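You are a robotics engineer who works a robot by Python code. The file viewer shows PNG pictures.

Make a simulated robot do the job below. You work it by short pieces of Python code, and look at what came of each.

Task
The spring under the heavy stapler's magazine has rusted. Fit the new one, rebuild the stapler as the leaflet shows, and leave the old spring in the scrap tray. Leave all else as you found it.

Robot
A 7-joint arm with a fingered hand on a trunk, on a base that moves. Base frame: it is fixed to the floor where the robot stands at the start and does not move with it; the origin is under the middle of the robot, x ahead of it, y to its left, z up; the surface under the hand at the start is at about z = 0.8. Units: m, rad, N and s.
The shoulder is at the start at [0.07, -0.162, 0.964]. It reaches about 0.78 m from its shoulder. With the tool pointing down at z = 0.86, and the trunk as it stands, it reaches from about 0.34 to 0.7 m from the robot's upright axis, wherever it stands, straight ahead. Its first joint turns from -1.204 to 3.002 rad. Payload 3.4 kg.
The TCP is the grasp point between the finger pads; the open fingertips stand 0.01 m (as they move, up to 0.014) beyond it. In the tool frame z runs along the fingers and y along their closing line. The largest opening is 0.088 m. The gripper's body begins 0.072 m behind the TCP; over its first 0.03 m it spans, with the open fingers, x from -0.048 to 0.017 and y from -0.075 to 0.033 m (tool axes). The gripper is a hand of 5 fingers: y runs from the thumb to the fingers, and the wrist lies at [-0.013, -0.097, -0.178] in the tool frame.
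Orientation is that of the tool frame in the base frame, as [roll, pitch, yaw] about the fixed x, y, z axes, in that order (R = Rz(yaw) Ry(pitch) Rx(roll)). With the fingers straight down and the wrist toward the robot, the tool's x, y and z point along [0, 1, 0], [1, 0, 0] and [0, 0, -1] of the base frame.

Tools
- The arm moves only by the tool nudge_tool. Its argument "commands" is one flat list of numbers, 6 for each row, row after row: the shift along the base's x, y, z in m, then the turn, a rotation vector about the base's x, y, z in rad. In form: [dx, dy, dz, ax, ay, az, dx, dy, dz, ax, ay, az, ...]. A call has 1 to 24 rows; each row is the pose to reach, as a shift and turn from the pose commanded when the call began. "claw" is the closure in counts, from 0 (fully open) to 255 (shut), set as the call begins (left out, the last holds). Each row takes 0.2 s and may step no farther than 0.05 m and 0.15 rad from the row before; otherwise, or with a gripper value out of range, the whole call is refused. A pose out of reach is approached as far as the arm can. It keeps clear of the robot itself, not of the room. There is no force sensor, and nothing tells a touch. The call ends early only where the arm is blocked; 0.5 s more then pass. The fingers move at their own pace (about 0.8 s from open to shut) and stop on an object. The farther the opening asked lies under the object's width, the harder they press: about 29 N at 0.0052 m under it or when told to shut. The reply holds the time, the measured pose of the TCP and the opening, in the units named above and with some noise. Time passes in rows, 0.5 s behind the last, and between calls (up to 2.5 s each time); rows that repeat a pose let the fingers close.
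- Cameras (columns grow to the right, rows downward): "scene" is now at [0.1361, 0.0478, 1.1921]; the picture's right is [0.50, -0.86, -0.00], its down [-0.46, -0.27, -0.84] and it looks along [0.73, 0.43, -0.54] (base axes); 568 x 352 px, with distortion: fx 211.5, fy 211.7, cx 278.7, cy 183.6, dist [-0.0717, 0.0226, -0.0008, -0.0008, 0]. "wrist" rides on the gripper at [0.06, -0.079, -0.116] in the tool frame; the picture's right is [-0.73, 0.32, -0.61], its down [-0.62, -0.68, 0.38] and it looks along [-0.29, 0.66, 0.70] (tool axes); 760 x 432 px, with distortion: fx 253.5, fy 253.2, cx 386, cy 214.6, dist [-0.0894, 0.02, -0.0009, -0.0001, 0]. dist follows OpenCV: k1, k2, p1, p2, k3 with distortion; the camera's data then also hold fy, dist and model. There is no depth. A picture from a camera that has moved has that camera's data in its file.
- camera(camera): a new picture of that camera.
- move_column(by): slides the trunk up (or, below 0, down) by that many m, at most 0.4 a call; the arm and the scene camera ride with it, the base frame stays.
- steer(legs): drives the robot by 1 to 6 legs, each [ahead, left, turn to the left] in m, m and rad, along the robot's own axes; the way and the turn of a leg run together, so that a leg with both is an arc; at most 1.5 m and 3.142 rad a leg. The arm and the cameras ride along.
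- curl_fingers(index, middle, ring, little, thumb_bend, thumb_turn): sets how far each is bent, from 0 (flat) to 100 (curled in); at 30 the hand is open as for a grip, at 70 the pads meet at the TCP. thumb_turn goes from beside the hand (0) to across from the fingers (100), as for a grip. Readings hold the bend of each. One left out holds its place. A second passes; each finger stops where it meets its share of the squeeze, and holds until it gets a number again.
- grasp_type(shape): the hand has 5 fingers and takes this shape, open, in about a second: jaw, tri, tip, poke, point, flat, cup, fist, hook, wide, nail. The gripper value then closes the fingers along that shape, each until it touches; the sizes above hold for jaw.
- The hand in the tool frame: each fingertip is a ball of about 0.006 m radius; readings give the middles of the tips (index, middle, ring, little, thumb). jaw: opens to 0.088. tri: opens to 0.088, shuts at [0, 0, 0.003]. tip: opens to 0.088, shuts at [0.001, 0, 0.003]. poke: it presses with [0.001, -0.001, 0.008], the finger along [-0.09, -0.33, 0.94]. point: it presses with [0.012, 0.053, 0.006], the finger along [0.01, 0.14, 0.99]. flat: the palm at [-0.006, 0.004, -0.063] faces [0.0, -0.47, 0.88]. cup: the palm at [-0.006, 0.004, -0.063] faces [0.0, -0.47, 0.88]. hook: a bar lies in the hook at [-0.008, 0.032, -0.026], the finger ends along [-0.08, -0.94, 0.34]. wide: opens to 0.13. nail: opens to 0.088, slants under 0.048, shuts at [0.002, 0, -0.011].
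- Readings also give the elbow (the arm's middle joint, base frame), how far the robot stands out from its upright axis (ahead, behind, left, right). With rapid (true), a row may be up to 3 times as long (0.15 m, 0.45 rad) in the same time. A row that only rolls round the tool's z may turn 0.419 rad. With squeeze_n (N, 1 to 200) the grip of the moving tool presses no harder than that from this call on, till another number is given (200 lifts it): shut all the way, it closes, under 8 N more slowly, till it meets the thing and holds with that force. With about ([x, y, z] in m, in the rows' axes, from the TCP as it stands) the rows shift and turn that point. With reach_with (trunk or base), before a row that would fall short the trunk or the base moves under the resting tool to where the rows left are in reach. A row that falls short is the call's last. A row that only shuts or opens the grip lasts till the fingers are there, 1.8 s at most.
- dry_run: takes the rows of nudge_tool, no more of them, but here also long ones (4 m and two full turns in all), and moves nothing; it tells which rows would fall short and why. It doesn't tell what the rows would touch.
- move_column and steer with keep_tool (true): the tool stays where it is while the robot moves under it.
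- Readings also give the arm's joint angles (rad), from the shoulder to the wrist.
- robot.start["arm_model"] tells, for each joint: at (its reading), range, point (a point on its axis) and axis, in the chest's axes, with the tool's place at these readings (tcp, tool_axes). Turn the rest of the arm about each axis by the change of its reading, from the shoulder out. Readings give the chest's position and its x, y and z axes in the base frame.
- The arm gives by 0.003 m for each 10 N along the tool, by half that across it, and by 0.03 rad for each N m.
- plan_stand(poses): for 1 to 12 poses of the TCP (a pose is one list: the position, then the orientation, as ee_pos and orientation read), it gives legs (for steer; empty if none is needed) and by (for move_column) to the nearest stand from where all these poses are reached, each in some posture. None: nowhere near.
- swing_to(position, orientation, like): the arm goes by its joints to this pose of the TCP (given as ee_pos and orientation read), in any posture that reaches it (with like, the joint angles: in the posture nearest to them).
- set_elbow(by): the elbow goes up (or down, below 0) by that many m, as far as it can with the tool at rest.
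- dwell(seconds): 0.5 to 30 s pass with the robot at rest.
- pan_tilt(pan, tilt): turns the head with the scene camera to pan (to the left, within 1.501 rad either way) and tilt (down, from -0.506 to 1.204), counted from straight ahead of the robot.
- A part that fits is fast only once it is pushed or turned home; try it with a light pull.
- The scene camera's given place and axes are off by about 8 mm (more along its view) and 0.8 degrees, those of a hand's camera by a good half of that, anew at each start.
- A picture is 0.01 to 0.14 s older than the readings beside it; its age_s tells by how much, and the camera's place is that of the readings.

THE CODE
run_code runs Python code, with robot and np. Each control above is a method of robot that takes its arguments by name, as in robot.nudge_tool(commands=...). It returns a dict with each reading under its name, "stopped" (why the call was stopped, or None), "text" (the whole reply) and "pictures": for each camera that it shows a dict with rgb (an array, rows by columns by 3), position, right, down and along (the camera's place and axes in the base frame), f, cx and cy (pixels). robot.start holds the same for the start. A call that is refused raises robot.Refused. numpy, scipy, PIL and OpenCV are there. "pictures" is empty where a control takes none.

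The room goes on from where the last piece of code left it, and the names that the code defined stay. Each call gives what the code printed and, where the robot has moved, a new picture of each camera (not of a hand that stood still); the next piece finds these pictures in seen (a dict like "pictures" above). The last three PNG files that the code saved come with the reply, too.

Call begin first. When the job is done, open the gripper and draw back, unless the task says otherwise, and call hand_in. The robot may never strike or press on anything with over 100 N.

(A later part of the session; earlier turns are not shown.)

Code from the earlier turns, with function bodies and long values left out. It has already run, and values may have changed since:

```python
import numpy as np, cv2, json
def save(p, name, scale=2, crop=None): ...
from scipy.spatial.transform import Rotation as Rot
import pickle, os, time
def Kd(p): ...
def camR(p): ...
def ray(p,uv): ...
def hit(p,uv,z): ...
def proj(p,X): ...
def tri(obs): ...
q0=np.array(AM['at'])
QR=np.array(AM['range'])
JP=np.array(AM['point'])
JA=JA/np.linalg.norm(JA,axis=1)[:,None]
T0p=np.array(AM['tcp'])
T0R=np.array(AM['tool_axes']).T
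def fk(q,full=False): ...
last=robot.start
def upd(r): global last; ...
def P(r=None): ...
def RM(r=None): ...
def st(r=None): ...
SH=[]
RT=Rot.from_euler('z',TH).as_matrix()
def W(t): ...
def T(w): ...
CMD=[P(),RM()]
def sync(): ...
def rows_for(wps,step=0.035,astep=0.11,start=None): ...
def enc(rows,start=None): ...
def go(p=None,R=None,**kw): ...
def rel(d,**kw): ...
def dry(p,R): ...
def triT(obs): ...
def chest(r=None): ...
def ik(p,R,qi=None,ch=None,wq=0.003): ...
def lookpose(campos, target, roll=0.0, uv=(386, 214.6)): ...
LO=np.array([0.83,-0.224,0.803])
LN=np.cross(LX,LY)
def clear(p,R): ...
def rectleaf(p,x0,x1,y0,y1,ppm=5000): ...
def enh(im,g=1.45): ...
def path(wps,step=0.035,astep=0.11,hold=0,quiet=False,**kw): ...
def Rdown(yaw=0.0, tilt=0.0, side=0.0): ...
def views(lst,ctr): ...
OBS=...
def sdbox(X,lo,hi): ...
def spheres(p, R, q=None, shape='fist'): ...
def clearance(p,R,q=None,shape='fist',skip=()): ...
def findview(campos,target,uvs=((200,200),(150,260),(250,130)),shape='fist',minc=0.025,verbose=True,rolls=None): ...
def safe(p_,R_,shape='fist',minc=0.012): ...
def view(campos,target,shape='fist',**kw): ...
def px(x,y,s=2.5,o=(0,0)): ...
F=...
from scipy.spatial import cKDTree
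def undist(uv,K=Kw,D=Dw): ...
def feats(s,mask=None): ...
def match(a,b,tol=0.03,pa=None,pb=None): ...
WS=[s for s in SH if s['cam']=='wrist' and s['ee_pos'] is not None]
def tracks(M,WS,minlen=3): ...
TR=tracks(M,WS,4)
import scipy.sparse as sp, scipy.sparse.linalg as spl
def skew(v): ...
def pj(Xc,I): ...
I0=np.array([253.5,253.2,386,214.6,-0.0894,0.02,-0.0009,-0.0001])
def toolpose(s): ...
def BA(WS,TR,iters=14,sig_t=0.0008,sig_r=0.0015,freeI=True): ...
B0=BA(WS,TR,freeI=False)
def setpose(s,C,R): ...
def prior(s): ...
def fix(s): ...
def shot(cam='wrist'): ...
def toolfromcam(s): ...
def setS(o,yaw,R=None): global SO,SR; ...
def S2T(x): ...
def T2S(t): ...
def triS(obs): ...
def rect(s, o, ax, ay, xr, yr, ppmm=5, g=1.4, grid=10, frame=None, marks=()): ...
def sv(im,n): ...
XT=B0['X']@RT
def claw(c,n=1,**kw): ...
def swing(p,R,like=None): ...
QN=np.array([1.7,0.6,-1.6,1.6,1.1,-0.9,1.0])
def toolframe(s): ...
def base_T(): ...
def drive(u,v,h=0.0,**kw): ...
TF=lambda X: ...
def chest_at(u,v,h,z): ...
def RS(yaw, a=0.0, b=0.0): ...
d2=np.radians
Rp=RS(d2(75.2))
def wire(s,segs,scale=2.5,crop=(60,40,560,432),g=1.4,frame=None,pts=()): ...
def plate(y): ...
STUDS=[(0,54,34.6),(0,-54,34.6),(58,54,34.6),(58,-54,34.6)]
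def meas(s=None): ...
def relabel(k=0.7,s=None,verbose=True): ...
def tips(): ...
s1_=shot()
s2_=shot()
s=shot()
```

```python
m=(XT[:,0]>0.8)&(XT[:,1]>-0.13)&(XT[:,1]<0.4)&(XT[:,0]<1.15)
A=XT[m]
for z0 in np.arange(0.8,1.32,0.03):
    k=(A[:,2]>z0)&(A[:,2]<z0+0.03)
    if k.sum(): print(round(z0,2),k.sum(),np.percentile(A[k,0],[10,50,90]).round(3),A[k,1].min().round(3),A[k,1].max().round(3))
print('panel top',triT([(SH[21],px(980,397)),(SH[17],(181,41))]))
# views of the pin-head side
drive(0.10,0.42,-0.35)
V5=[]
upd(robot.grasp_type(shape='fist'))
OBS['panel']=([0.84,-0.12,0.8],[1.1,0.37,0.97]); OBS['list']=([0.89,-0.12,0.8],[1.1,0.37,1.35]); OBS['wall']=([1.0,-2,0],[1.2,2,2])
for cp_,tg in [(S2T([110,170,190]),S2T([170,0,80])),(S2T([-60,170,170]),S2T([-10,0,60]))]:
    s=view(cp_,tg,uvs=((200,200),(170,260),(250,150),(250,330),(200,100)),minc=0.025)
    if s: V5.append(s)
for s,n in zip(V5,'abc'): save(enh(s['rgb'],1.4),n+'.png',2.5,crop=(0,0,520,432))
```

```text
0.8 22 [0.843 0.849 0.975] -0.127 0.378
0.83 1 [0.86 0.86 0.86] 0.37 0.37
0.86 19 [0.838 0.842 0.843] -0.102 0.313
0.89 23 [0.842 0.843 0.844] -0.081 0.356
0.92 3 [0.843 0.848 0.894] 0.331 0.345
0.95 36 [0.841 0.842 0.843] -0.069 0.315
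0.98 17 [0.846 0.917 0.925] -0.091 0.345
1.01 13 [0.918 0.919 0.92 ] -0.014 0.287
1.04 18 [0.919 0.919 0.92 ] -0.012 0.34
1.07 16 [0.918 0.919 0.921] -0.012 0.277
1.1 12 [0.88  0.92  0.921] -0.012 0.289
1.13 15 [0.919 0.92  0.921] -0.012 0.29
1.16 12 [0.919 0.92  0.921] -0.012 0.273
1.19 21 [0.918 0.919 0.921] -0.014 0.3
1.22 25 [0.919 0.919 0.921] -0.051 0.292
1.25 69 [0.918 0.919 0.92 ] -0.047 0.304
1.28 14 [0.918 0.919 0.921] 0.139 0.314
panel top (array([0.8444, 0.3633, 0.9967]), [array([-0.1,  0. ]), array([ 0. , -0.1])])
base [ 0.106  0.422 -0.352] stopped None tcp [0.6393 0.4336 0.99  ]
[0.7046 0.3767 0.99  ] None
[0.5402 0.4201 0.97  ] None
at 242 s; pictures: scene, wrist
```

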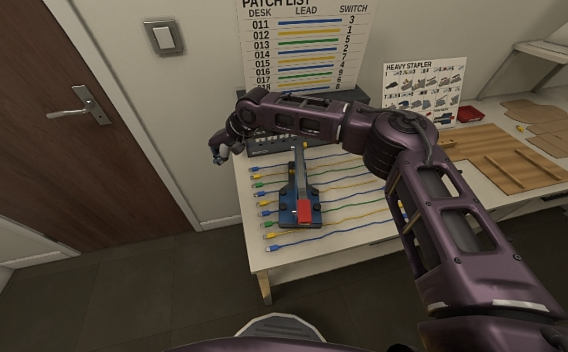

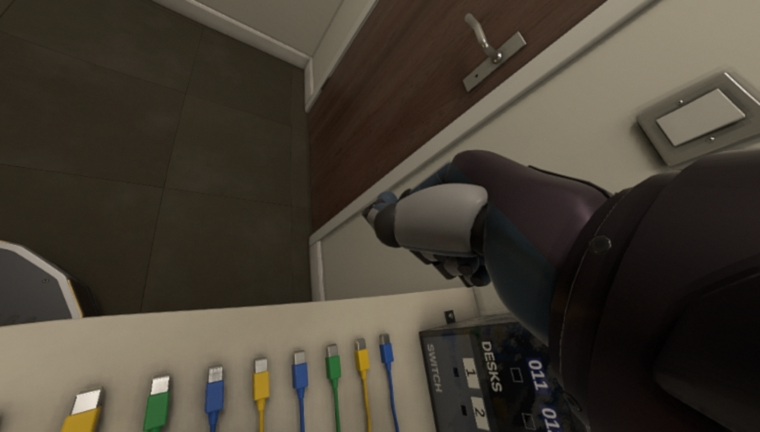

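```python
def chain(pts,rad,n=3):
    out=[]
    for i in range(len(pts)-1):
        for t in np.linspace(0,1,n,endpoint=False): out.append((np.array(pts[i])*(1-t)+np.array(pts[i+1])*t,rad[i]*(1-t)+rad[i+1]*t))
    out.append((np.array(pts[-1],float),rad[-1])); return out
_HC={}
def handS(shape='tip',w=25):
    key=(shape,w)
    if key in _HC: return _HC[key]
    S=[];h=w/2;dw=w-23
    def straight(xt,xm,dy=0,dz=0): return chain([(xt,h+6,3+dz),(xt*0.8+xm*0.2,h+10+dy*0.6,-8+dz),(xt*0.5+xm*0.5,27+dy+dw*0.27,-27+dz*0.5),(xm,23,-64)],[6,6.3,7,9])
    def curled(xt,xm,dz=0): return chain([(xt,-4,-41+dz),(xt,0,-24+dz),(xt*0.5+xm*0.5,18,-24+dz),(xm,21,-64)],[6,6.3,7,9])
    if shape=='fist': S+=curled(5,10,-3)+chain([(17,16,-16),(15,0,-12),(8,-22,-35),(0,-25,-60),(0,-25,-77)],[7,8,9,13,12])
    else:
        S+=straight({'tip':0,'tri':7,'jaw':5}[shape],10)+chain([(0,-h-6.5,3),(0,-h-15.5,-12),(0,-28.5-dw*0.2,-38.5),(0,-25.5-dw*0.08,-60),(0,-25.5,-77)],[6.5,7.5,9,13,12])
    S+=straight(-8,-7,5) if shape in('tri','jaw') else curled(-8,-7)
    S+=straight(-23,-23,2,-3) if shape=='jaw' else curled(-21,-23,-6)
    S+=straight(-36,-39,-3,-13) if shape=='jaw' else curled(-31,-39,-12)
    for x_ in(6,-14,-34): S+=chain([(x_,15,-70),(x_*0.9,-15,-85),(x_*0.7-4,-40,-98)],[12,15,20],2)
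    nh=len(S)
    S+=chain([(-13,-55,-112),(-13,-75,-145),(-13,-97,-178)],[33,36,48],2)
    S+=[(np.array([59,-86,-118.]),18),(np.array([63,-95,-130.]),22),(np.array([66,-104,-143.]),22),(np.array([30,-85,-140.]),20)]
    _HC[key]=(np.array([c for c,_ in S],float)/1000,np.array([r for _,r in S])/1000); return _HC[key]
ENV={'table':([0.405,-1.6,0.765],[1.1,0.42,0.802]),'plugs':([0.43,-0.13,0.79],[0.79,0.39,0.814]),'panel':([0.843,-0.115,0.8],[1.1,0.365,0.997]),'list':([0.918,-0.1,0.9],[1.1,0.35,1.35]),
 'wall':([1.04,-2,0],[1.3,2,2]),'board':([0.626,-0.86,0.79],[0.812,-0.178,0.807]),'board2':([0.43,-0.86,0.79],[0.812,-0.52,0.807]),'block':([0.698,-0.52,0.8],[0.723,-0.382,0.836]),'slot':([0.76,-0.463,0.8],[0.784,-0.382,0.826]),
 'rail':([0.645,-0.41,0.8],[0.668,-0.19,0.822]),'shelf':([0.85,-1.4,1.0],[1.1,-0.9,1.4])}
def sdpoly(Xz,poly):
    poly=np.array(poly,float); a=poly; b=np.roll(poly,-1,0); e=b-a; w=Xz[:,None,:]-a[None]
    t=np.clip((w*e).sum(-1)/(e*e).sum(-1),0,1); d=np.linalg.norm(w-t[...,None]*e,axis=-1).min(1)
    c1=(a[None,:,1]>Xz[:,None,1])!=(b[None,:,1]>Xz[:,None,1])
    xi=a[None,:,0]+(Xz[:,None,1]-a[None,:,1])*e[None,:,0]/(e[None,:,1]+1e-12)
    ins=((c1&(Xz[:,None,0]<xi)).sum(1)%2)==1
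    return np.where(ins,-d,d)
def sdprism(X,poly,y0,y1):
    d1=sdpoly(X[:,[0,2]],poly); d2_=np.maximum(y0-X[:,1],X[:,1]-y1)
    return np.hypot(np.maximum(d1,0),np.maximum(d2_,0))+np.minimum(np.maximum(d1,d2_),0)
def sdcyl(X,c,r,z0,z1):
    d1=np.hypot(X[:,0]-c[0],X[:,1]-c[1])-r; d2_=np.maximum(z0-X[:,2],X[:,2]-z1)
    return np.hypot(np.maximum(d1,0),np.maximum(d2_,0))+np.minimum(np.maximum(d1,d2_),0)
PL=[(-52,22),(-52,66),(68,108),(210,108),(217,100),(217,88),(212,83),(103,74),(72,22)]
LEV=[(215,105),(215,89),(15,89),(-36,112),(-107,112),(-107,131),(-36,131),(20,105)]
STP={'base':lambda X:np.minimum(sdbox(X,[-61,-68,0],[90,68,23]),sdbox(X,[0,-34,0],[220,34,20])),
 'plL':lambda X:sdprism(X,PL,12.5,15.5),'plR':lambda X:sdprism(X,PL,-15.5,-12.5),
 'lever':lambda X:np.minimum(sdprism(X,LEV,-12,12),sdbox(X,[-107,-17,112],[-37,17,132])),
 'mag':lambda X:np.minimum(sdbox(X,[-43,-12,43],[195,12,64]),sdbox(X,[181,-12,43],[195,12,89])),
 'nuts':lambda X:np.min([sdcyl(X,c,12.5,23,37) for c in STUDS],0),
 'guide':lambda X:np.minimum(sdbox(X,[147,-31,20],[161,31,34]),sdbox(X,[175,-13,20],[201,13,29])),
 'fclip':lambda X:sdbox(X,[197,-28,87],[217,-16,114]),'rclip':lambda X:sdbox(X,[-42,-28,46],[-22,-16,73]),
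 'fpin':lambda X:sdbox(X,[199,15,87],[215,27,103]),'rpin':lambda X:sdbox(X,[-40,15,46],[-24,27,62])}
GONE=set()
def hclear(p,R,shape='tip',w=25,skip=(),q=None,ch=None,detail=False):
    c,r=handS(shape,w); X=p+c@R.T
    if q is not None:
        cp,cR=ch or chest(); _,_,pts,_=fk(q,True); el=T(cp+cR@pts[3]); wr=X[-5]; shd=T(cp+cR@pts[1])
        X=np.vstack([X]+[wr+(el-wr)*t for t in (0.2,0.4,0.6,0.8,1)]+[(el+shd)/2]); r=np.r_[r,0.045,0.045,0.05,0.055,0.065,0.06]
    D={k:(sdbox(X,*bx)-r).min() for k,bx in ENV.items() if k not in skip}
    D['leaf']=(np.maximum.reduce([(X-LO)@LN,X[:,1]+0.222,-0.648-X[:,1],X[:,2]-1.065])-r).min()
    XS=T2S(X)
    for k,f in STP.items():
        if k not in skip and k not in GONE: D[k]=(f(XS)/1000-r).min()
    if detail: return {k:round(v*1000,1) for k,v in sorted(D.items(),key=lambda x:x[1])[:4]}
    k=min(D,key=D.get); return D[k],k
def Rs(y,z):
    y=np.array(y,float);z=np.array(z,float);y/=np.linalg.norm(y);z=z-y*(y@z);z/=np.linalg.norm(z); return SR@np.array([np.cross(y,z),y,z]).T
def Rpin(a,th):
    R=np.array([np.cross([-1,0,0],[0,-np.sin(a),-np.cos(a)]),[-1,0,0],[0,-np.sin(a),-np.cos(a)]]).T
    return SR@Rot.from_euler('y',-th).as_matrix()@R
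print(SR.T@Rpin(0,np.pi/2))
for nm,c_ in [('fpin',[207,22,95]),('rpin',[-32,22,54])]:
  for a_ in (20,35,50):
    for th in (0,30,60,90,120,-30):
        R_=Rpin(d2(a_),d2(th)); p_=S2T(c_)-R_@[0,0,0.003]
        print(nm,a_,th,hclear(p_,R_,'tip',28,skip=(nm,)+(('lever',) if nm=='rpin' else ()),detail=True))
```

```text
[[-0. -0.  1.]
 [-1. -0.  0.]
 [ 0. -1. -0.]]
fpin 20 0 {'panel': np.float64(-16.8), 'list': np.float64(-3.3), 'plL': np.float64(0.5), 'lever': np.float64(4.0)}
fpin 20 30 {'plL': np.float64(0.5), 'mag': np.float64(4.0), 'lever': np.float64(4.6), 'plR': np.float64(28.5)}
fpin 20 60 {'plL': np.float64(1.7), 'mag': np.float64(4.2), 'lever': np.float64(6.4), 'plR': np.float64(28.7)}
fpin 20 90 {'plL': np.float64(3.4), 'mag': np.float64(5.6), 'lever': np.float64(8.0), 'guide': np.float64(27.0)}
fpin 20 120 {'lever': np.float64(-23.3), 'plL': np.float64(-13.2), 'guide': np.float64(0.1), 'plR': np.float64(0.2)}
fpin 20 -30 {'list': np.float64(-70.8), 'panel': np.float64(-65.8), 'plL': np.float64(0.5), 'lever': np.float64(4.0)}
fpin 35 0 {'panel': np.float64(-36.2), 'list': np.float64(-13.6), 'plL': np.float64(0.5), 'lever': np.float64(4.0)}
fpin 35 30 {'plL': np.float64(0.5), 'mag': np.float64(4.0), 'lever': np.float64(4.8), 'panel': np.float64(22.7)}
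fpin 35 60 {'plL': np.float64(1.7), 'mag': np.float64(4.2), 'lever': np.float64(6.4), 'plR': np.float64(28.7)}
fpin 35 90 {'plL': np.float64(3.4), 'mag': np.float64(7.9), 'lever': np.float64(8.0), 'plR': np.float64(28.8)}
fpin 35 120 {'plL': np.float64(1.6), 'lever': np.float64(6.2), 'mag': np.float64(14.1), 'guide': np.float64(15.3)}
fpin 35 -30 {'panel': np.float64(-77.0), 'list': np.float64(-69.1), 'plL': np.float64(0.5), 'lever': np.float64(4.0)}
fpin 50 0 {'panel': np.float64(-52.8), 'list': np.float64(-21.9), 'plL': np.float64(0.5), 'lever': np.float64(4.0)}
fpin 50 30 {'panel': np.float64(-9.2), 'plL': np.float64(0.5), 'mag': np.float64(4.0), 'lever': np.float64(4.8)}
fpin 50 60 {'plL': np.float64(1.7), 'mag': np.float64(4.2), 'lever': np.float64(6.4), 'plR': np.float64(28.7)}
fpin 50 90 {'plL': np.float64(3.4), 'lever': np.float64(8.0), 'mag': np.float64(9.3), 'plR': np.float64(28.8)}
fpin 50 120 {'plL': np.float64(1.6), 'lever': np.float64(6.2), 'mag': np.float64(17.4), 'plugs': np.float64(26.7)}
fpin 50 -30 {'panel': np.float64(-99.5), 'list': np.float64(-60.8), 'plL': np.float64(0.5), 'lever': np.float64(4.0)}
rpin 20 0 {'plL': np.float64(0.0), 'mag': np.float64(3.5), 'nuts': np.float64(20.9), 'base': np.float64(24.5)}
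rpin 20 30 {'plL': np.float64(0.0), 'mag': np.float64(3.5), 'base': np.float64(15.0), 'plugs': np.float64(24.0)}
rpin 20 60 {'plL': np.float64(0.0), 'mag': np.float64(5.8), 'base': np.float64(7.7), 'plugs': np.float64(16.7)}
rpin 20 90 {'base': np.float64(-4.2), 'plL': np.float64(0.2), 'plugs': np.float64(4.7), 'mag': np.float64(7.5)}
rpin 20 120 {'plugs': np.float64(-20.3), 'base': np.float64(-15.5), 'table': np.float64(-10.1), 'plL': np.float64(0.4)}
rpin 20 -30 {'plL': np.float64(0.0), 'mag': np.float64(3.5), 'plR': np.float64(9.9), 'nuts': np.float64(12.9)}
rpin 35 0 {'plL': np.float64(0.0), 'mag': np.float64(3.5), 'nuts': np.float64(20.8), 'base': np.float64(24.5)}
rpin 35 30 {'plL': np.float64(0.0), 'mag': np.float64(3.5), 'base': np.float64(15.0), 'plugs': np.float64(24.0)}
rpin 35 60 {'plL': np.float64(0.0), 'mag': np.float64(5.8), 'base': np.float64(7.7), 'plugs': np.float64(16.7)}
rpin 35 90 {'base': np.float64(-4.3), 'plL': np.float64(0.2), 'plugs': np.float64(4.7), 'mag': np.float64(7.5)}
rpin 35 120 {'plugs': np.float64(-19.2), 'base': np.float64(-16.6), 'table': np.float64(-7.2), 'plL': np.float64(0.4)}
rpin 35 -30 {'plL': np.float64(-0.0), 'mag': np.float64(3.5), 'nuts': np.float64(9.4), 'base': np.float64(14.2)}
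rpin 50 0 {'plL': np.float64(0.0), 'mag': np.float64(3.5), 'nuts': np.float64(19.4), 'base': np.float64(22.9)}
rpin 50 30 {'plL': np.float64(-0.0), 'mag': np.float64(3.5), 'base': np.float64(14.5), 'plugs': np.float64(22.5)}
rpin 50 60 {'plL': np.float64(-0.0), 'mag': np.float64(5.8), 'base': np.float64(7.7), 'plugs': np.float64(16.5)}
rpin 50 90 {'base': np.float64(-4.3), 'plL': np.float64(0.2), 'plugs': np.float64(4.7), 'mag': np.float64(7.5)}
rpin 50 120 {'base': np.float64(-15.8), 'plugs': np.float64(-14.3), 'table': np.float64(-2.3), 'plL': np.float64(0.4)}
rpin 50 -30 {'plL': np.float64(0.0), 'mag': np.float64(3.5), 'nuts': np.float64(5.8), 'base': np.float64(14.3)}
at 242 s; pictures: none, as the robot has not moved
```

```python
def fkJ(q):
    p,R,pts,axs=fk(q,True); return p,R,np.vstack([np.cross(axs,p-pts).T,axs.T]),pts
def _rot(ax,a):
    K=np.array([[0,-ax[2],ax[1]],[ax[2],0,-ax[0]],[-ax[1],ax[0],0]]); return np.eye(3)+np.sin(a)*K+(1-np.cos(a))*K@K
def fk(q,full=False):
    R=np.eye(3);t=np.zeros(3);pts=np.zeros((7,3));axs=np.zeros((7,3))
    for i in range(7):
        pts[i]=R@JP[i]+t;axs[i]=R@JA[i]; Ri=_rot(JA[i],q[i]-q0[i]); t=R@(JP[i]-Ri@JP[i])+t;R=R@Ri
    if full: return R@T0p+t,R@T0R,pts,axs
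    return R@T0p+t,R@T0R
def rvec(R):
    c=np.clip((np.trace(R)-1)/2,-1,1); a=np.arccos(c); v=np.array([R[2,1]-R[1,2],R[0,2]-R[2,0],R[1,0]-R[0,1]])
    return v*(0.5 if a<1e-6 else a/(2*max(np.sin(a),1e-6)))
QLO=QR[:,0].copy(); QHI=QR[:,1].copy(); QLO[3]=0.25
def ikf(p,R,qi,ch,n=40,center=0.15):
    cp,cR=ch; pl=cR.T@(W(p)-cp); Rl=cR.T@RT@R; q=np.array(qi,float)
    for it in range(n):
        a,B,J,_=fkJ(q); e=np.r_[(pl-a)*4,rvec(Rl@B.T)]; J[:3]*=4
        if it>=n-12 and np.linalg.norm(e)<1e-4: break
        ne=np.linalg.norm(e)
        if ne>0.5: e*=0.5/ne
        g=np.where(q-QLO<0.45,0.45-(q-QLO),0)-np.where(QHI-q<0.45,0.45-(QHI-q),0)
        Ji=J.T@np.linalg.inv(J@J.T+1e-3*np.eye(6))
        q=np.clip(q+Ji@e+((np.eye(7)-Ji@J)@g*center*4 if it<n-12 else 0),QLO,QHI)
    a,B=fk(q); return q,np.linalg.norm(pl-a)+0.2*np.linalg.norm(rvec(Rl@B.T))
def margin(q): return min((q-QLO).min(),(QHI-q).min())
def baseok(u,v):
    d=np.hypot(max(0.41-u,0),max(v-0.42,0)); return d>=0.265 and u<0.72
def selfok(q):
    _,_,pts,_=fk(q,True); el=pts[3]; wr=pts[6]
    return min(np.hypot(el[0],el[1])-0.24,np.hypot(wr[0],wr[1])-0.28)
def evalstand(sd,poses,qis,shape='tip',w=28,skip=()):
    ch=chest_at(*sd); best=(-9,None)
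    for qi in qis:
        m=9;qs=[];q=qi
        for k,(p,R) in enumerate(poses):
            q,e=ikf(p,R,q,ch,40 if k==0 else 22)
            if e>0.001: m=-e-1;break
            m=min(m,margin(q),0.45+min(selfok(q),0)*10); qs.append(q)
        if m>best[0]: best=(m,qs)
    return best
QS=[QN,np.array([1.4,0.8,-1.7,1.6,1.0,-0.8,-2.0]),np.array([1.4,0.8,-1.7,1.6,1.0,-0.8,2.6]),np.array([1.3,0.8,-1.7,1.6,2.0,-0.8,-1.0])]
def findstand(poses,n=120,near=None,hr=(-1.9,0.8),seed=0,top=5,zr=(1.05,1.4),qis=None):
    rng=np.random.default_rng(seed); c=np.mean([p for p,_ in poses],0); out=[]
    while len(out)<n:
        h=rng.uniform(*hr); d=rng.uniform(0.38,0.68); b_=rng.uniform(-0.6,0.25)
        u,v=c[0]-d*np.cos(h+b_),c[1]-d*np.sin(h+b_)
        if not baseok(u,v): continue
        sd=(u,v,h,rng.uniform(*zr)); m,qs=evalstand(sd,poses,qis or QS)
        sc=min(m,0.42)-(0 if near is None else 0.15*np.hypot(u-near[0],v-near[1])+0.05*abs(h-near[2]))
        out.append((sc,m,sd,qs))
    out.sort(key=lambda x:-x[0])
    for sc,m,sd,qs in out[:top]: print(np.round(sd,2),round(m,2),None if not qs else qs[0].round(2))
    return out
t0=time.time()
Rc=Rs([1,0,0],[0,0,-1])
print('clips'); o=findstand([(S2T([207,-22,111]),Rc),(S2T([207,-22,160]),Rc)],n=60,hr=(-0.9,0.4),qis=[QN])
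for th in (45,60,90):
    Rf=Rpin(d2(45),d2(th)); print('fpin',th); o=findstand([(S2T([207,22,95]),Rf),(S2T([207,85,95]),Rf)],n=80)
print(time.time()-t0)
```

```text
clips
[0.11 0.35 0.31 1.35] 0.45 [ 1.12  0.86 -1.82  1.16  0.65 -0.68  1.55]
[0.09 0.23 0.38 1.39] 0.45 [ 1.05  0.57 -1.79  0.87  0.67 -0.73  1.6 ]
[ 0.33  0.68 -0.32  1.31] 0.45 [ 1.28  0.99 -1.94  1.25  1.2  -0.33  0.56]
[ 0.44  0.69 -0.88  1.38] 0.44 [ 1.18  0.38 -2.01  0.87  1.81 -0.25 -0.21]
[ 0.62  0.78 -0.81  1.17] 0.45 [ 1.5   1.17 -1.77  1.45  1.83 -0.7  -0.41]
fpin 45
[ 0.69  0.9  -1.23  1.32] 0.4 [ 1.21  0.16 -2.12  0.67  1.05 -0.83 -2.54]
[ 0.66  0.84 -1.16  1.39] 0.38 [ 1.04  0.11 -2.12  0.63  0.88 -0.83 -2.31]
[ 0.69  0.86 -1.23  1.36] 0.37 [ 1.15  0.18 -2.12  0.8   0.88 -0.87 -2.35]
[ 0.58  0.84 -0.74  1.36] 0.31 [ 1.17  0.56 -2.12  1.03  0.9  -0.97 -2.05]
[ 0.58  0.81 -1.14  1.36] 0.3 [ 1.08 -0.02 -2.07  0.62  0.91 -0.97 -2.3 ]
fpin 60
[ 0.69  0.9  -1.23  1.32] 0.45 [ 1.16  0.33 -1.93  0.88  0.74 -0.69 -2.29]
[ 0.69  0.86 -1.23  1.36] 0.45 [ 1.08  0.33 -1.94  0.96  0.57 -0.73 -2.11]
[ 0.66  0.84 -1.16  1.39] 0.45 [ 0.99  0.28 -1.94  0.84  0.51 -0.71 -2.01]
[ 0.58  0.81 -1.14  1.36] 0.4 [ 1.11  0.13 -2.12  0.89  0.67 -0.83 -1.9 ]
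[ 0.65  0.87 -1.46  1.24] 0.4 [ 1.28  0.01 -1.88  0.88  0.84 -0.88 -2.42]
fpin 90
[ 0.69  0.8  -1.62  1.2 ] 0.45 [ 1.18  0.27 -1.77  1.51  0.25 -0.74 -1.82]
[ 0.57  0.87 -0.7   1.31] 0.45 [ 0.85  0.92 -1.62  1.32 -0.12 -0.68 -1.21]
[ 0.59  0.89 -0.97  1.11] 0.45 [ 1.64  0.79 -2.12  1.61  0.47 -0.73 -1.51]
[ 0.61  0.89 -1.41  1.22] 0.45 [ 1.19  0.15 -1.75  0.98  0.41 -0.52 -1.91]
[ 0.65  0.87 -1.46  1.24] 0.45 [ 1.12  0.21 -1.74  1.05  0.3  -0.5  -1.87]
19.52321982383728
at 242 s; pictures: none, as the robot has not moved
```

```python
def trunk(z):
    dz=z-last['chest position'][2]
    if abs(dz)>0.01:
        r=upd(robot.move_column(by=float(dz))); sync(); print('chest',r['chest position'][2],'tcp',T(P()),r['stopped'])
def chk(p_,R_,shape='tip',w=28,skip=(),via=()):
    rows=rows_for([(W(a_),RT@b_) for a_,b_ in via]+[(W(p_),RT@R_)],0.02,0.08); q=np.array(last['joint angles']); cm=(9,''); mm=9; ch=chest()
    for p,R in rows:
        q,e=ikf(T(p),RT.T@R,q,ch,16); cm=min(cm,hclear(T(p),RT.T@R,shape,w,skip,q)); mm=min(mm,margin(q) if e<0.001 else -e)
    return cm,mm,q
def sgo(p_,R_,shape='tip',w=28,skip=(),minc=0.008,**kw):
    cm,mm,q=chk(p_,R_,shape,w,skip)
    if cm[0]<minc: raise RuntimeError('clearance %s'%(cm,))
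    d=robot.dry_run(commands=enc([(W(p_),RT@R_)]))
    if 'every row is in reach' not in d['text']: raise RuntimeError(d['text'])
    return go(p_,R_,**kw)
rel([-0.04,0,0.08])
trunk(1.30)
sgo([0.56,0.25,1.12],RS(0.2,0,0.1),'fist')
drive(0.12,0.30,0.0)
upd(robot.grasp_type(shape='tip')); claw(150,4); tips()
upd(robot.pan_tilt(pan=-0.15,tilt=0.8))
sgo(S2T([207,-22,190]),Rc,hold=1); s=shot(); relabel(0.8,s); A1=s
sgo(S2T([207,-60,150]),Rc,hold=1); A2=shot()
sgo(S2T([207,-70,140]),Rs([1,0,0],[0,0.6,-0.8]),hold=1); A3=shot()
for s,n in zip([A1,A2,A3],'abc'): sv(wire(s,[],crop=(200,100,500,380),scale=4),n)
```

```text
at T [0.6002 0.4343 1.0706] err mm(T) [0.9 0.7 0.6] ang [0. 0. 0.] w 0.0 q [1.745, 0.103, -1.6, 1.497, 1.686, -0.929, 0.098]
chest 1.2978 tcp [0.601  0.4344 1.1774] None
at T [0.5598 0.2489 1.1205] err mm(T) [-0.2 -1.1  0.5] ang [-0.002 -0.001 -0.003] w 0.0 q [1.726, 0.644, -1.792, 2.086, 0.937, -0.986, 1.141]
base [ 0.116  0.304 -0.004] stopped None tcp [0.6064 0.295  1.1204]
w 0.0344 tips [[0.5, 24.3, 3.9], [-7.0, -2.8, -40.2], [-21.1, -5.9, -47.2], [-30.9, -6.9, -51.6], [-0.8, -25.0, 4.0]]
at T [0.7503 0.1662 0.9907] err mm(T) [ 1.  -0.1  0.7] ang [-0.002  0.002 -0.001] w 0.0345 q [1.44, 0.503, -1.813, 1.332, 0.853, -1.038, 1.395]
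relabel [0.6 0.3 1.3] [-2.5  2.7 -1.1]
at T [0.7382 0.1307 0.9483] err mm(T) [-1.4  1.1 -1.7] ang [-0.002  0.001  0.002] w 0.0345 q [1.382, 0.572, -1.864, 1.335, 0.791, -0.934, 1.426]
at T [0.7377 0.121  0.9401] err mm(T) [0.7 1.1 0.1] ang [ 0.006 -0.    -0.001] w 0.0345 q [1.192, 0.792, -1.745, 1.285, 0.932, -0.222, 1.464]
at 259 s; pictures: scene, wrist, a.png, b.png, c.png
```

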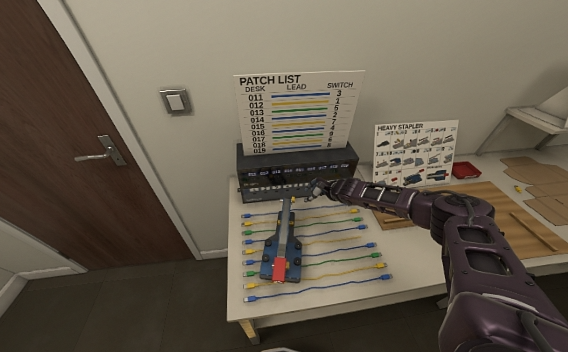

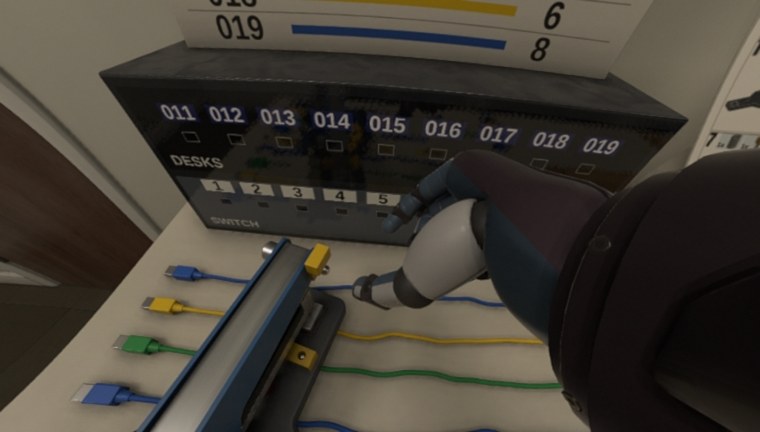

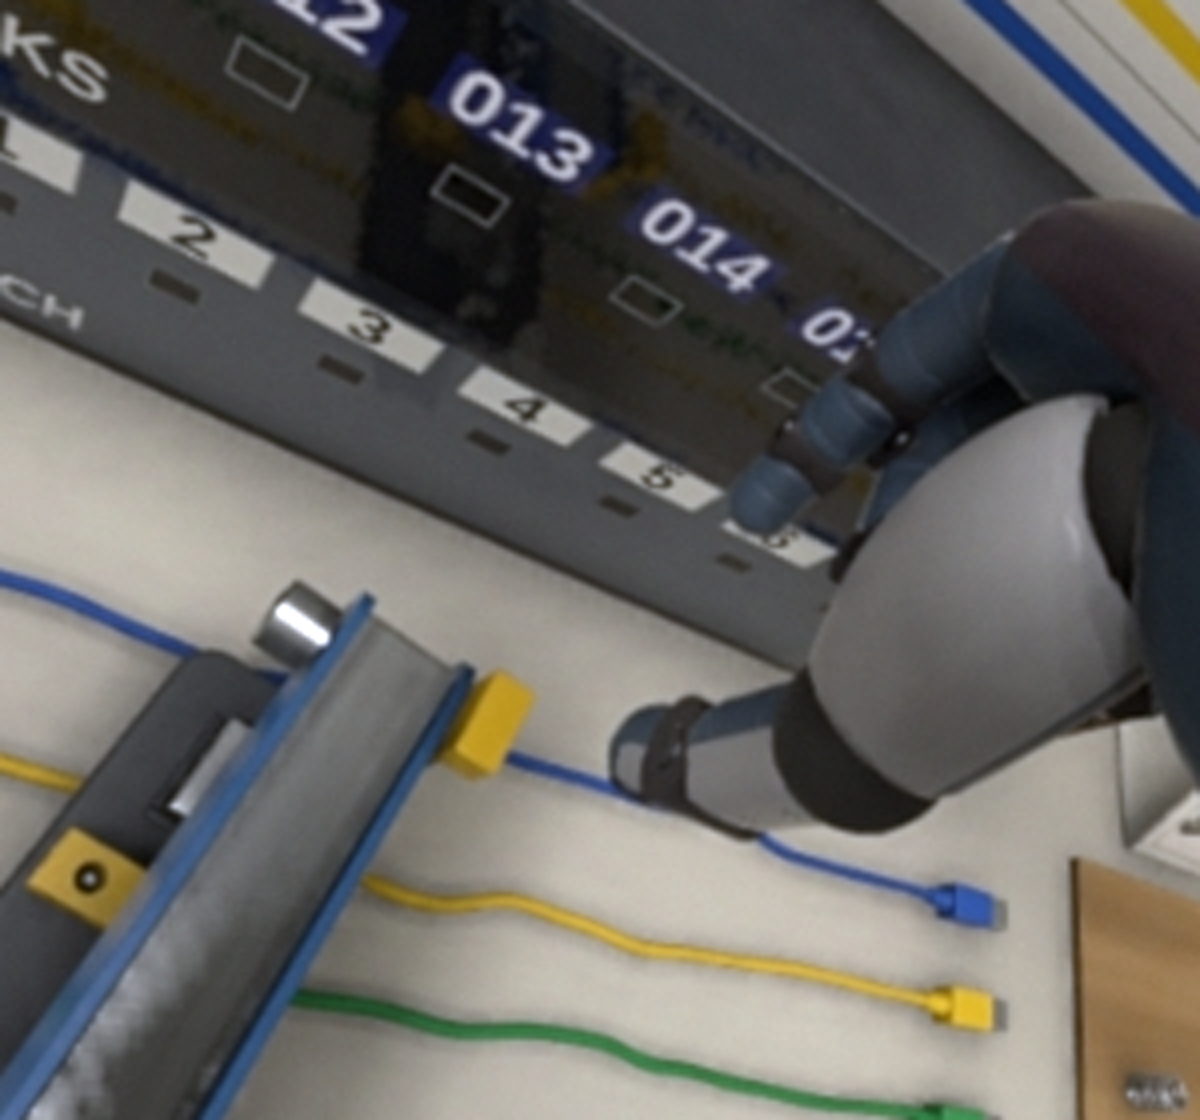

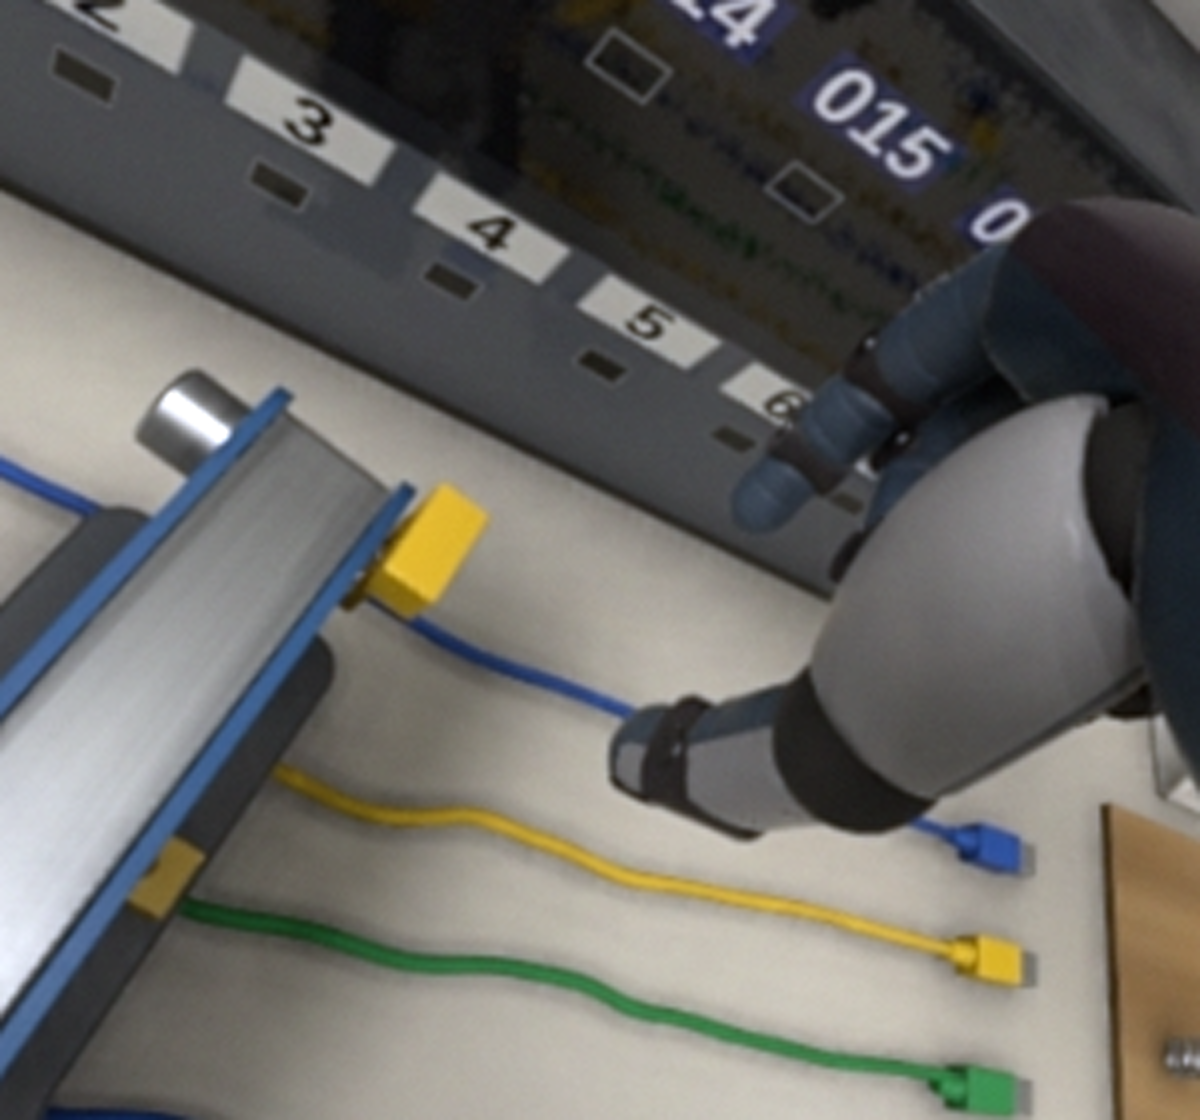

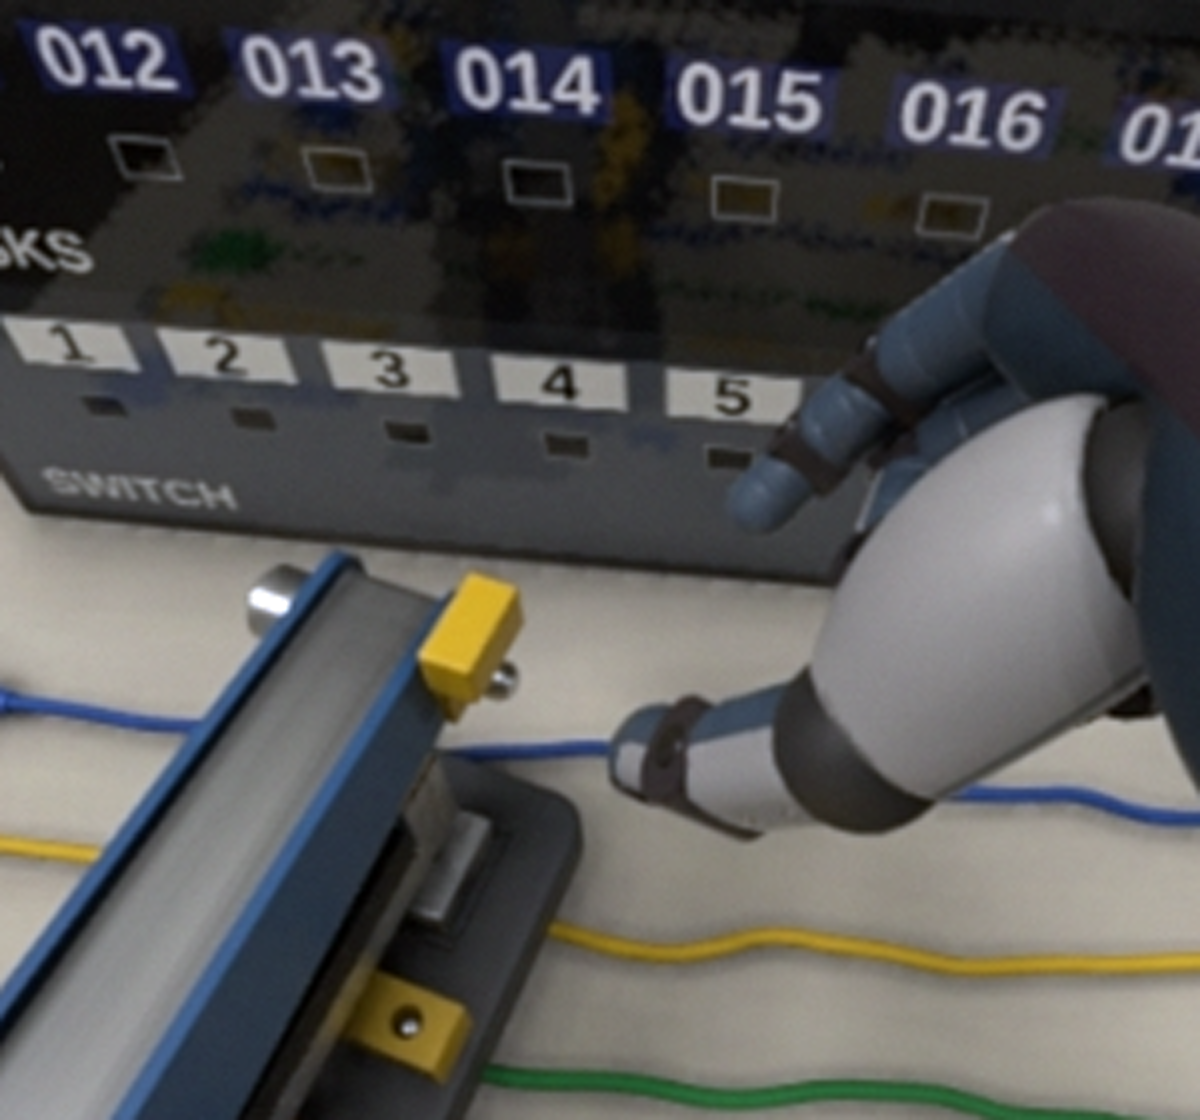

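```python
def buildmap(ids=None,maxd=0.3):
    global MAP,WS,TR,B0
    WS=[s for s in SH if s['cam']=='wrist' and s.get('ee_pos') is not None and not s.get('nomap')]
    for s in WS: feats(s)
    global MC
    if 'MC' not in globals(): MC={}
    M={}
    for i in range(len(WS)):
        for j in range(i+1,len(WS)):
            a,b=WS[i],WS[j]
            if np.linalg.norm(a['position']-b['position'])>maxd or a['along']@b['along']<0.2: continue
            k=(a['id'],b['id'])
            if k not in MC: MC[k]=match(a,b,tol=0.009)
            if len(MC[k])>=12: M[i,j]=MC[k]
    TR=tracks(M,WS,3)
    n=len(WS); pri=[prior(s) for s in WS]; C=np.array([s['position'] for s in WS]); Rc=np.array([camR(s) for s in WS])
    ci=[];pi=[];uv=[];X=[];DE=[]
    for g in TR:
        A=np.zeros((3,3));b=np.zeros(3)
        for i,k in g:
            v=Rc[i]@WS[i]['bv'][k];Mm=np.eye(3)-np.outer(v,v);A+=Mm;b+=Mm@C[i]
        if np.linalg.eigvalsh(A)[0]<0.015: continue
        x=np.linalg.solve(A,b); xc=np.array([Rc[i].T@(x-C[i]) for i,k in g])
        if xc[:,2].min()<0.03: continue
        e=np.linalg.norm(pj(xc,I0)-np.array([WS[i]['kp'][k] for i,k in g]),axis=1)
        if e.max()>3.5: continue
        for i,k in g: ci.append(i);pi.append(len(X));uv.append(WS[i]['kp'][k]);DE.append(WS[i]['de'][k])
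        X.append(x)
    ci=np.array(ci);pi=np.array(pi);uv=np.array(uv);X=np.array(X);DE=np.array(DE);m=len(X);N=6*n+3*m
    for it in range(7):
        Xc=np.einsum('nji,nj->ni',Rc[ci],X[pi]-C[ci]); u=pj(Xc,I0); r=u-uv
        Jx=np.stack([(pj(Xc+np.eye(3)[k]*1e-6,I0)-u)/1e-6 for k in range(3)],2)
        JP_=Jx@Rc[ci].transpose(0,2,1); Jr=Jx@skew(Xc)
        e=np.linalg.norm(r,axis=1); sc=max(0.35,1.5*0.6**it); w=1/np.sqrt(1+(e/sc)**2)/0.35
        blk=np.concatenate([-JP_,Jr,JP_],2)*w[:,None,None]
        cols=np.c_[6*ci[:,None]+np.arange(6),6*n+3*pi[:,None]+np.arange(3)]
        J=sp.csr_matrix((blk.ravel(),(np.repeat(np.arange(2*len(ci)),9),np.repeat(cols,2,0).ravel())),shape=(2*len(ci),N))
        wp=np.tile([1/0.0005]*3+[1/0.0008]*3,n)
        rp=np.concatenate([np.r_[C[i]-pri[i][0],rvec(pri[i][1].T@Rc[i])] for i in range(n)])*wp
        J=sp.vstack([J,sp.hstack([sp.diags(wp),sp.csr_matrix((6*n,3*m))])]).tocsr(); res=np.r_[(r*w[:,None]).ravel(),rp]
        d=-spl.splu((J.T@J+sp.eye(N)*1e-2).tocsc(),permc_spec='MMD_AT_PLUS_A').solve(J.T@res)
        dc=d[:6*n].reshape(n,6); C+=dc[:,:3]; Rc=Rc@Rot.from_rotvec(dc[:,3:]).as_matrix(); X+=d[6*n:].reshape(m,3)
    for i,s in enumerate(WS): setpose(s,C[i],Rc[i])
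    good=np.array([np.mean(e[pi==k])<0.5 for k in range(m)]); keep=good[pi]&(e<0.8)
    MAP=dict(X=X[pi[keep]],de=DE[keep],pid=pi[keep],C=C[ci[keep]])
    print('map',n,'shots',good.sum(),'pts',keep.sum(),'obs, median',np.median(e),'prior res',(rp.reshape(n,6)).std(0).round(2))
def loc(s,verbose=True,mask=None):
    feats(s,mask); c0,R0=prior(s); C,R=c0.copy(),R0.copy()
    Xc=(MAP['X']-C)@R; ok=(Xc[:,2]>0.03)&(np.hypot(Xc[:,0],Xc[:,1])<2.3*Xc[:,2]); idx=np.nonzero(ok)[0]; u=pj(Xc[idx],I0)
    tr=cKDTree(u); pr=[]
    for k,l in enumerate(tr.query_ball_point(s['kp'],4.0)):
        if l:
            l=idx[l]; d=np.linalg.norm(MAP['de'][l]-s['de'][k],axis=1); j=d.argmin()
            if d[j]<0.45: pr.append((k,l[j]))
    if len(pr)<8:
        setpose(s,C,R); s['n']=0
        if verbose: print('loc: few',len(pr))
        return s
    pr=np.array(pr); X=MAP['X'][pr[:,1]]; uv=s['kp'][pr[:,0]]; wp=np.array([1/0.0005]*3+[1/0.0008]*3)
    for it in range(8):
        Xc=(X-C)@R; u=pj(Xc,I0); r=u-uv; Jx=np.stack([(pj(Xc+np.eye(3)[k]*1e-6,I0)-u)/1e-6 for k in range(3)],2)
        e=np.linalg.norm(r,axis=1); w=1/np.sqrt(1+(e/max(0.4,2*0.6**it))**2)/0.45
        J=np.vstack([(np.concatenate([-Jx@R.T,Jx@skew(Xc)],2)*w[:,None,None]).reshape(-1,6),np.diag(wp)]); res=np.r_[(r*w[:,None]).ravel(),np.r_[C-c0,rvec(R0.T@R)]*wp]
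        d=-np.linalg.solve(J.T@J,J.T@res); C=C+d[:3]; R=R@Rot.from_rotvec(d[3:]).as_matrix()
    setpose(s,C,R); s['n']=int((e<0.8).sum())
    if verbose: print('loc',s['id'],'n',s['n'],'/',len(e),'med',np.median(e).round(2),'shift',(T(C-c0)*1000).round(1))
    return s
for s in SH[48:58]: s['nomap']=True
t0=time.time(); buildmap(); print(time.time()-t0)
print([(x['id']) for x in (A1,A2,A3)])
def p4(x,y): return px(x,y,4,(200,100))
K={'clip FL':{A1['id']:p4(499,671),A2['id']:p4(445,483),A3['id']:p4(472,573)},
   'clip FR':{A1['id']:p4(534,692),A2['id']:p4(489,514),A3['id']:p4(519,586)},
   'clip RL':{A1['id']:p4(452,742),A2['id']:p4(383,568),A3['id']:p4(420,655)},
   'clip RR':{A1['id']:p4(490,765),A2['id']:p4(430,601),A3['id']:p4(471,672)},
   'guideR':{A3['id']:p4(407,1025),18:px(559,442),19:px(603,601),20:px(774,397),22:px(598,481)},
   'guideL':{A1['id']:p4(90,878)}}
for k,o in K.items():
    if len(o)>1: print(k,triS([(SH[i],uv) for i,uv in o.items()]))
for k,o in F.items(): print(k,triS([(SH[i],px(*uv)) for i,uv in o.items()])[0])
```

```text
map 58 shots 2091 pts 10156 obs, median 0.20526122049750795 prior res [0.78 0.72 0.8  0.74 0.64 0.73]
33.74370050430298
[69, 70, 71]
clip FL (array([214.4, -16.8, 113. ]), [(0.3, -0.3), (-0.0, 0.1), (-0.2, 0.3)])
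clip FR (array([215.3, -26.1, 112.4]), [(0.3, -0.2), (-0.1, -0.1), (-0.1, 0.3)])
clip RL (array([196. , -16.3, 111.5]), [(0.2, 0.5), (-0.3, -0.9), (0.1, 0.3)])
clip RR (array([196.8, -26. , 110.4]), [(0.1, 0.5), (-0.1, -0.9), (0.1, 0.3)])
guideR (array([152.7, -19.8,  31.1]), [(-0.3, -0.7), (-0.0, 0.4), (0.3, -0.1), (0.2, 0.4), (-0.3, 0.2)])
nFL [58.3 53.7 35.1]
nFR [ 58.3 -53.9  34.4]
nRR [  0.2 -54.   35. ]
nRL [ 0.2 53.9 34.3]
guide [152.8 -19.6  31. ]
kinkR [ 20.2 -10.6 101.8]
kinkL [ 20.7   9.5 104.8]
cutlead [ 137.6 -292.9    5.1]
fclip [205.9 -20.8 109.9]
at 259 s; pictures: none, as the robot has not moved
```

```python
ims=[rect(s,[0,0,112.5],[0,-1,0],[1,0,0],(-35,35),(185,225),8,grid=5) for s in (A1,A2,A3,SH[22])]
sv(np.vstack([np.hstack(ims[:2]),np.hstack(ims[2:])]),'a')
ims=[rect(s,[0,-26.3,0],[1,0,0],[0,0,1],(185,230),(80,120),12,grid=5) for s in (SH[47],SH[18])]+[rect(s,[0,-19.3,0],[1,0,0],[0,0,1],(185,230),(80,120),12,grid=5) for s in (SH[47],SH[18])]
sv(np.vstack([np.hstack(ims[:2]),np.hstack(ims[2:])]),'b')
```

```text
at 259 s; pictures: a.png, b.png
```

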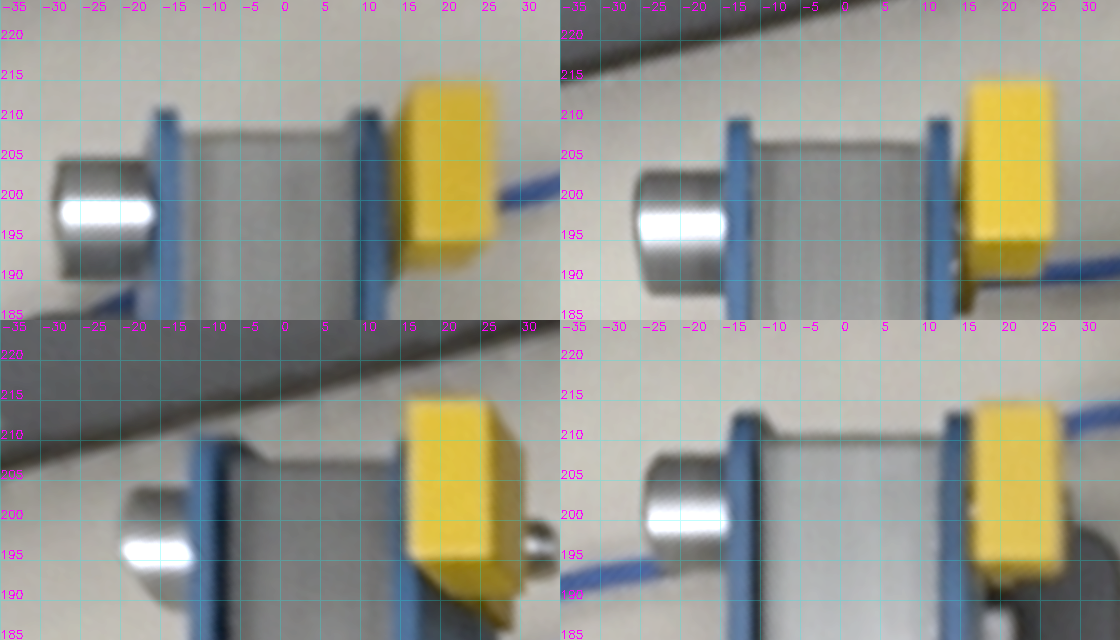

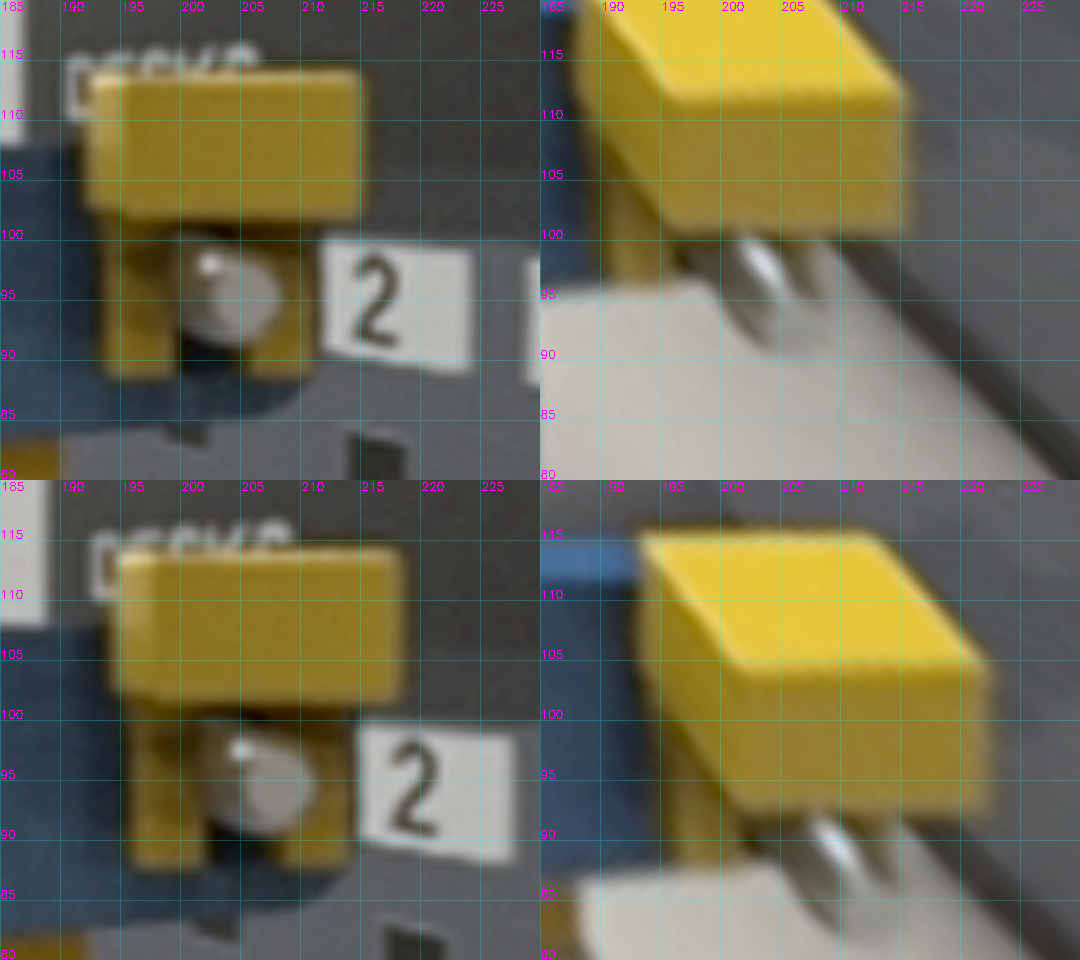

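```python
def look(verbose=False):
    s=shot(); loc(s,verbose); return s
def errS(s,p,R):
    tp,tR=toolfromcam(s); return SR.T@(T(tp)-p)*1000, SR.T@T(rvec(tR@(RT@R).T))*1000
def fine(p,R,tol=0.35,atol=4,n=4,verbose=True,**kw):
    p=np.array(p,float)
    for i in range(n):
        go(p,R,hold=1,quiet=True,**kw); s=look(); e,ea=errS(s,p,R)
        if verbose: print(' fine',s['id'],'n',s['n'],'errS',e.round(2),ea.round(1))
        if np.abs(e).max()<tol and np.abs(ea).max()<atol: break
        if i<n-1: relabel(0.9 if s['n']>15 else 0.6,s,verbose=False)
    return s
sgo(S2T([205.3,-40,150]),Rc)
claw(160,3); tips()
s=fine(S2T([205.3,-22.3,128]),Rc)
s=fine(S2T([205.3,-22.3,110.5]),Rc,step=0.01); tips()
sv(wire(s,[],crop=(270,160,470,330),scale=6),'a')
```

```text
at T [0.7424 0.1514 0.9494] err mm(T) [-0.7  2.  -0.6] ang [ 0.004 -0.003 -0.001] w 0.0345 q [1.356, 0.524, -1.826, 1.3, 0.773, -0.958, 1.429]
w 0.0316 tips [[0.1, 22.2, 3.8], [-7.0, -2.8, -40.2], [-21.1, -5.9, -47.2], [-30.9, -6.9, -51.6], [-0.4, -23.0, 3.3]]
 fine 72 n 51 errS [ 1.19  1.62 -0.57] [ 4.9 -0.8 -1.1]
 fine 73 n 57 errS [-0.9   0.46 -0.16] [-2.2 -0.9 -2. ]
 fine 74 n 52 errS [-0.34 -1.82  0.36] [-1.8 -1.8 -0.7]
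 fine 75 n 58 errS [-0.25 -0.39 -0.04] [-2.5 -1.6 -0.3]
 fine 76 n 42 errS [-0.39  0.6  -0.03] [-0.5  1.4  3.5]
 fine 77 n 42 errS [ 0.1  -0.21  0.37] [-1.5  1.7  3.3]
 fine 78 n 44 errS [ 0.48  0.59 -1.17] [ 2.   0.3 -1.6]
 fine 79 n 42 errS [-0.4  -0.5   0.08] [ 1.8 -1.4 -1.7]
w 0.0312 tips [[0.1, 22.2, 3.8], [-7.0, -2.8, -40.2], [-21.1, -5.9, -47.2], [-30.9, -6.9, -51.6], [-0.4, -23.0, 3.3]]
at 269 s; pictures: scene, wrist, a.png
```

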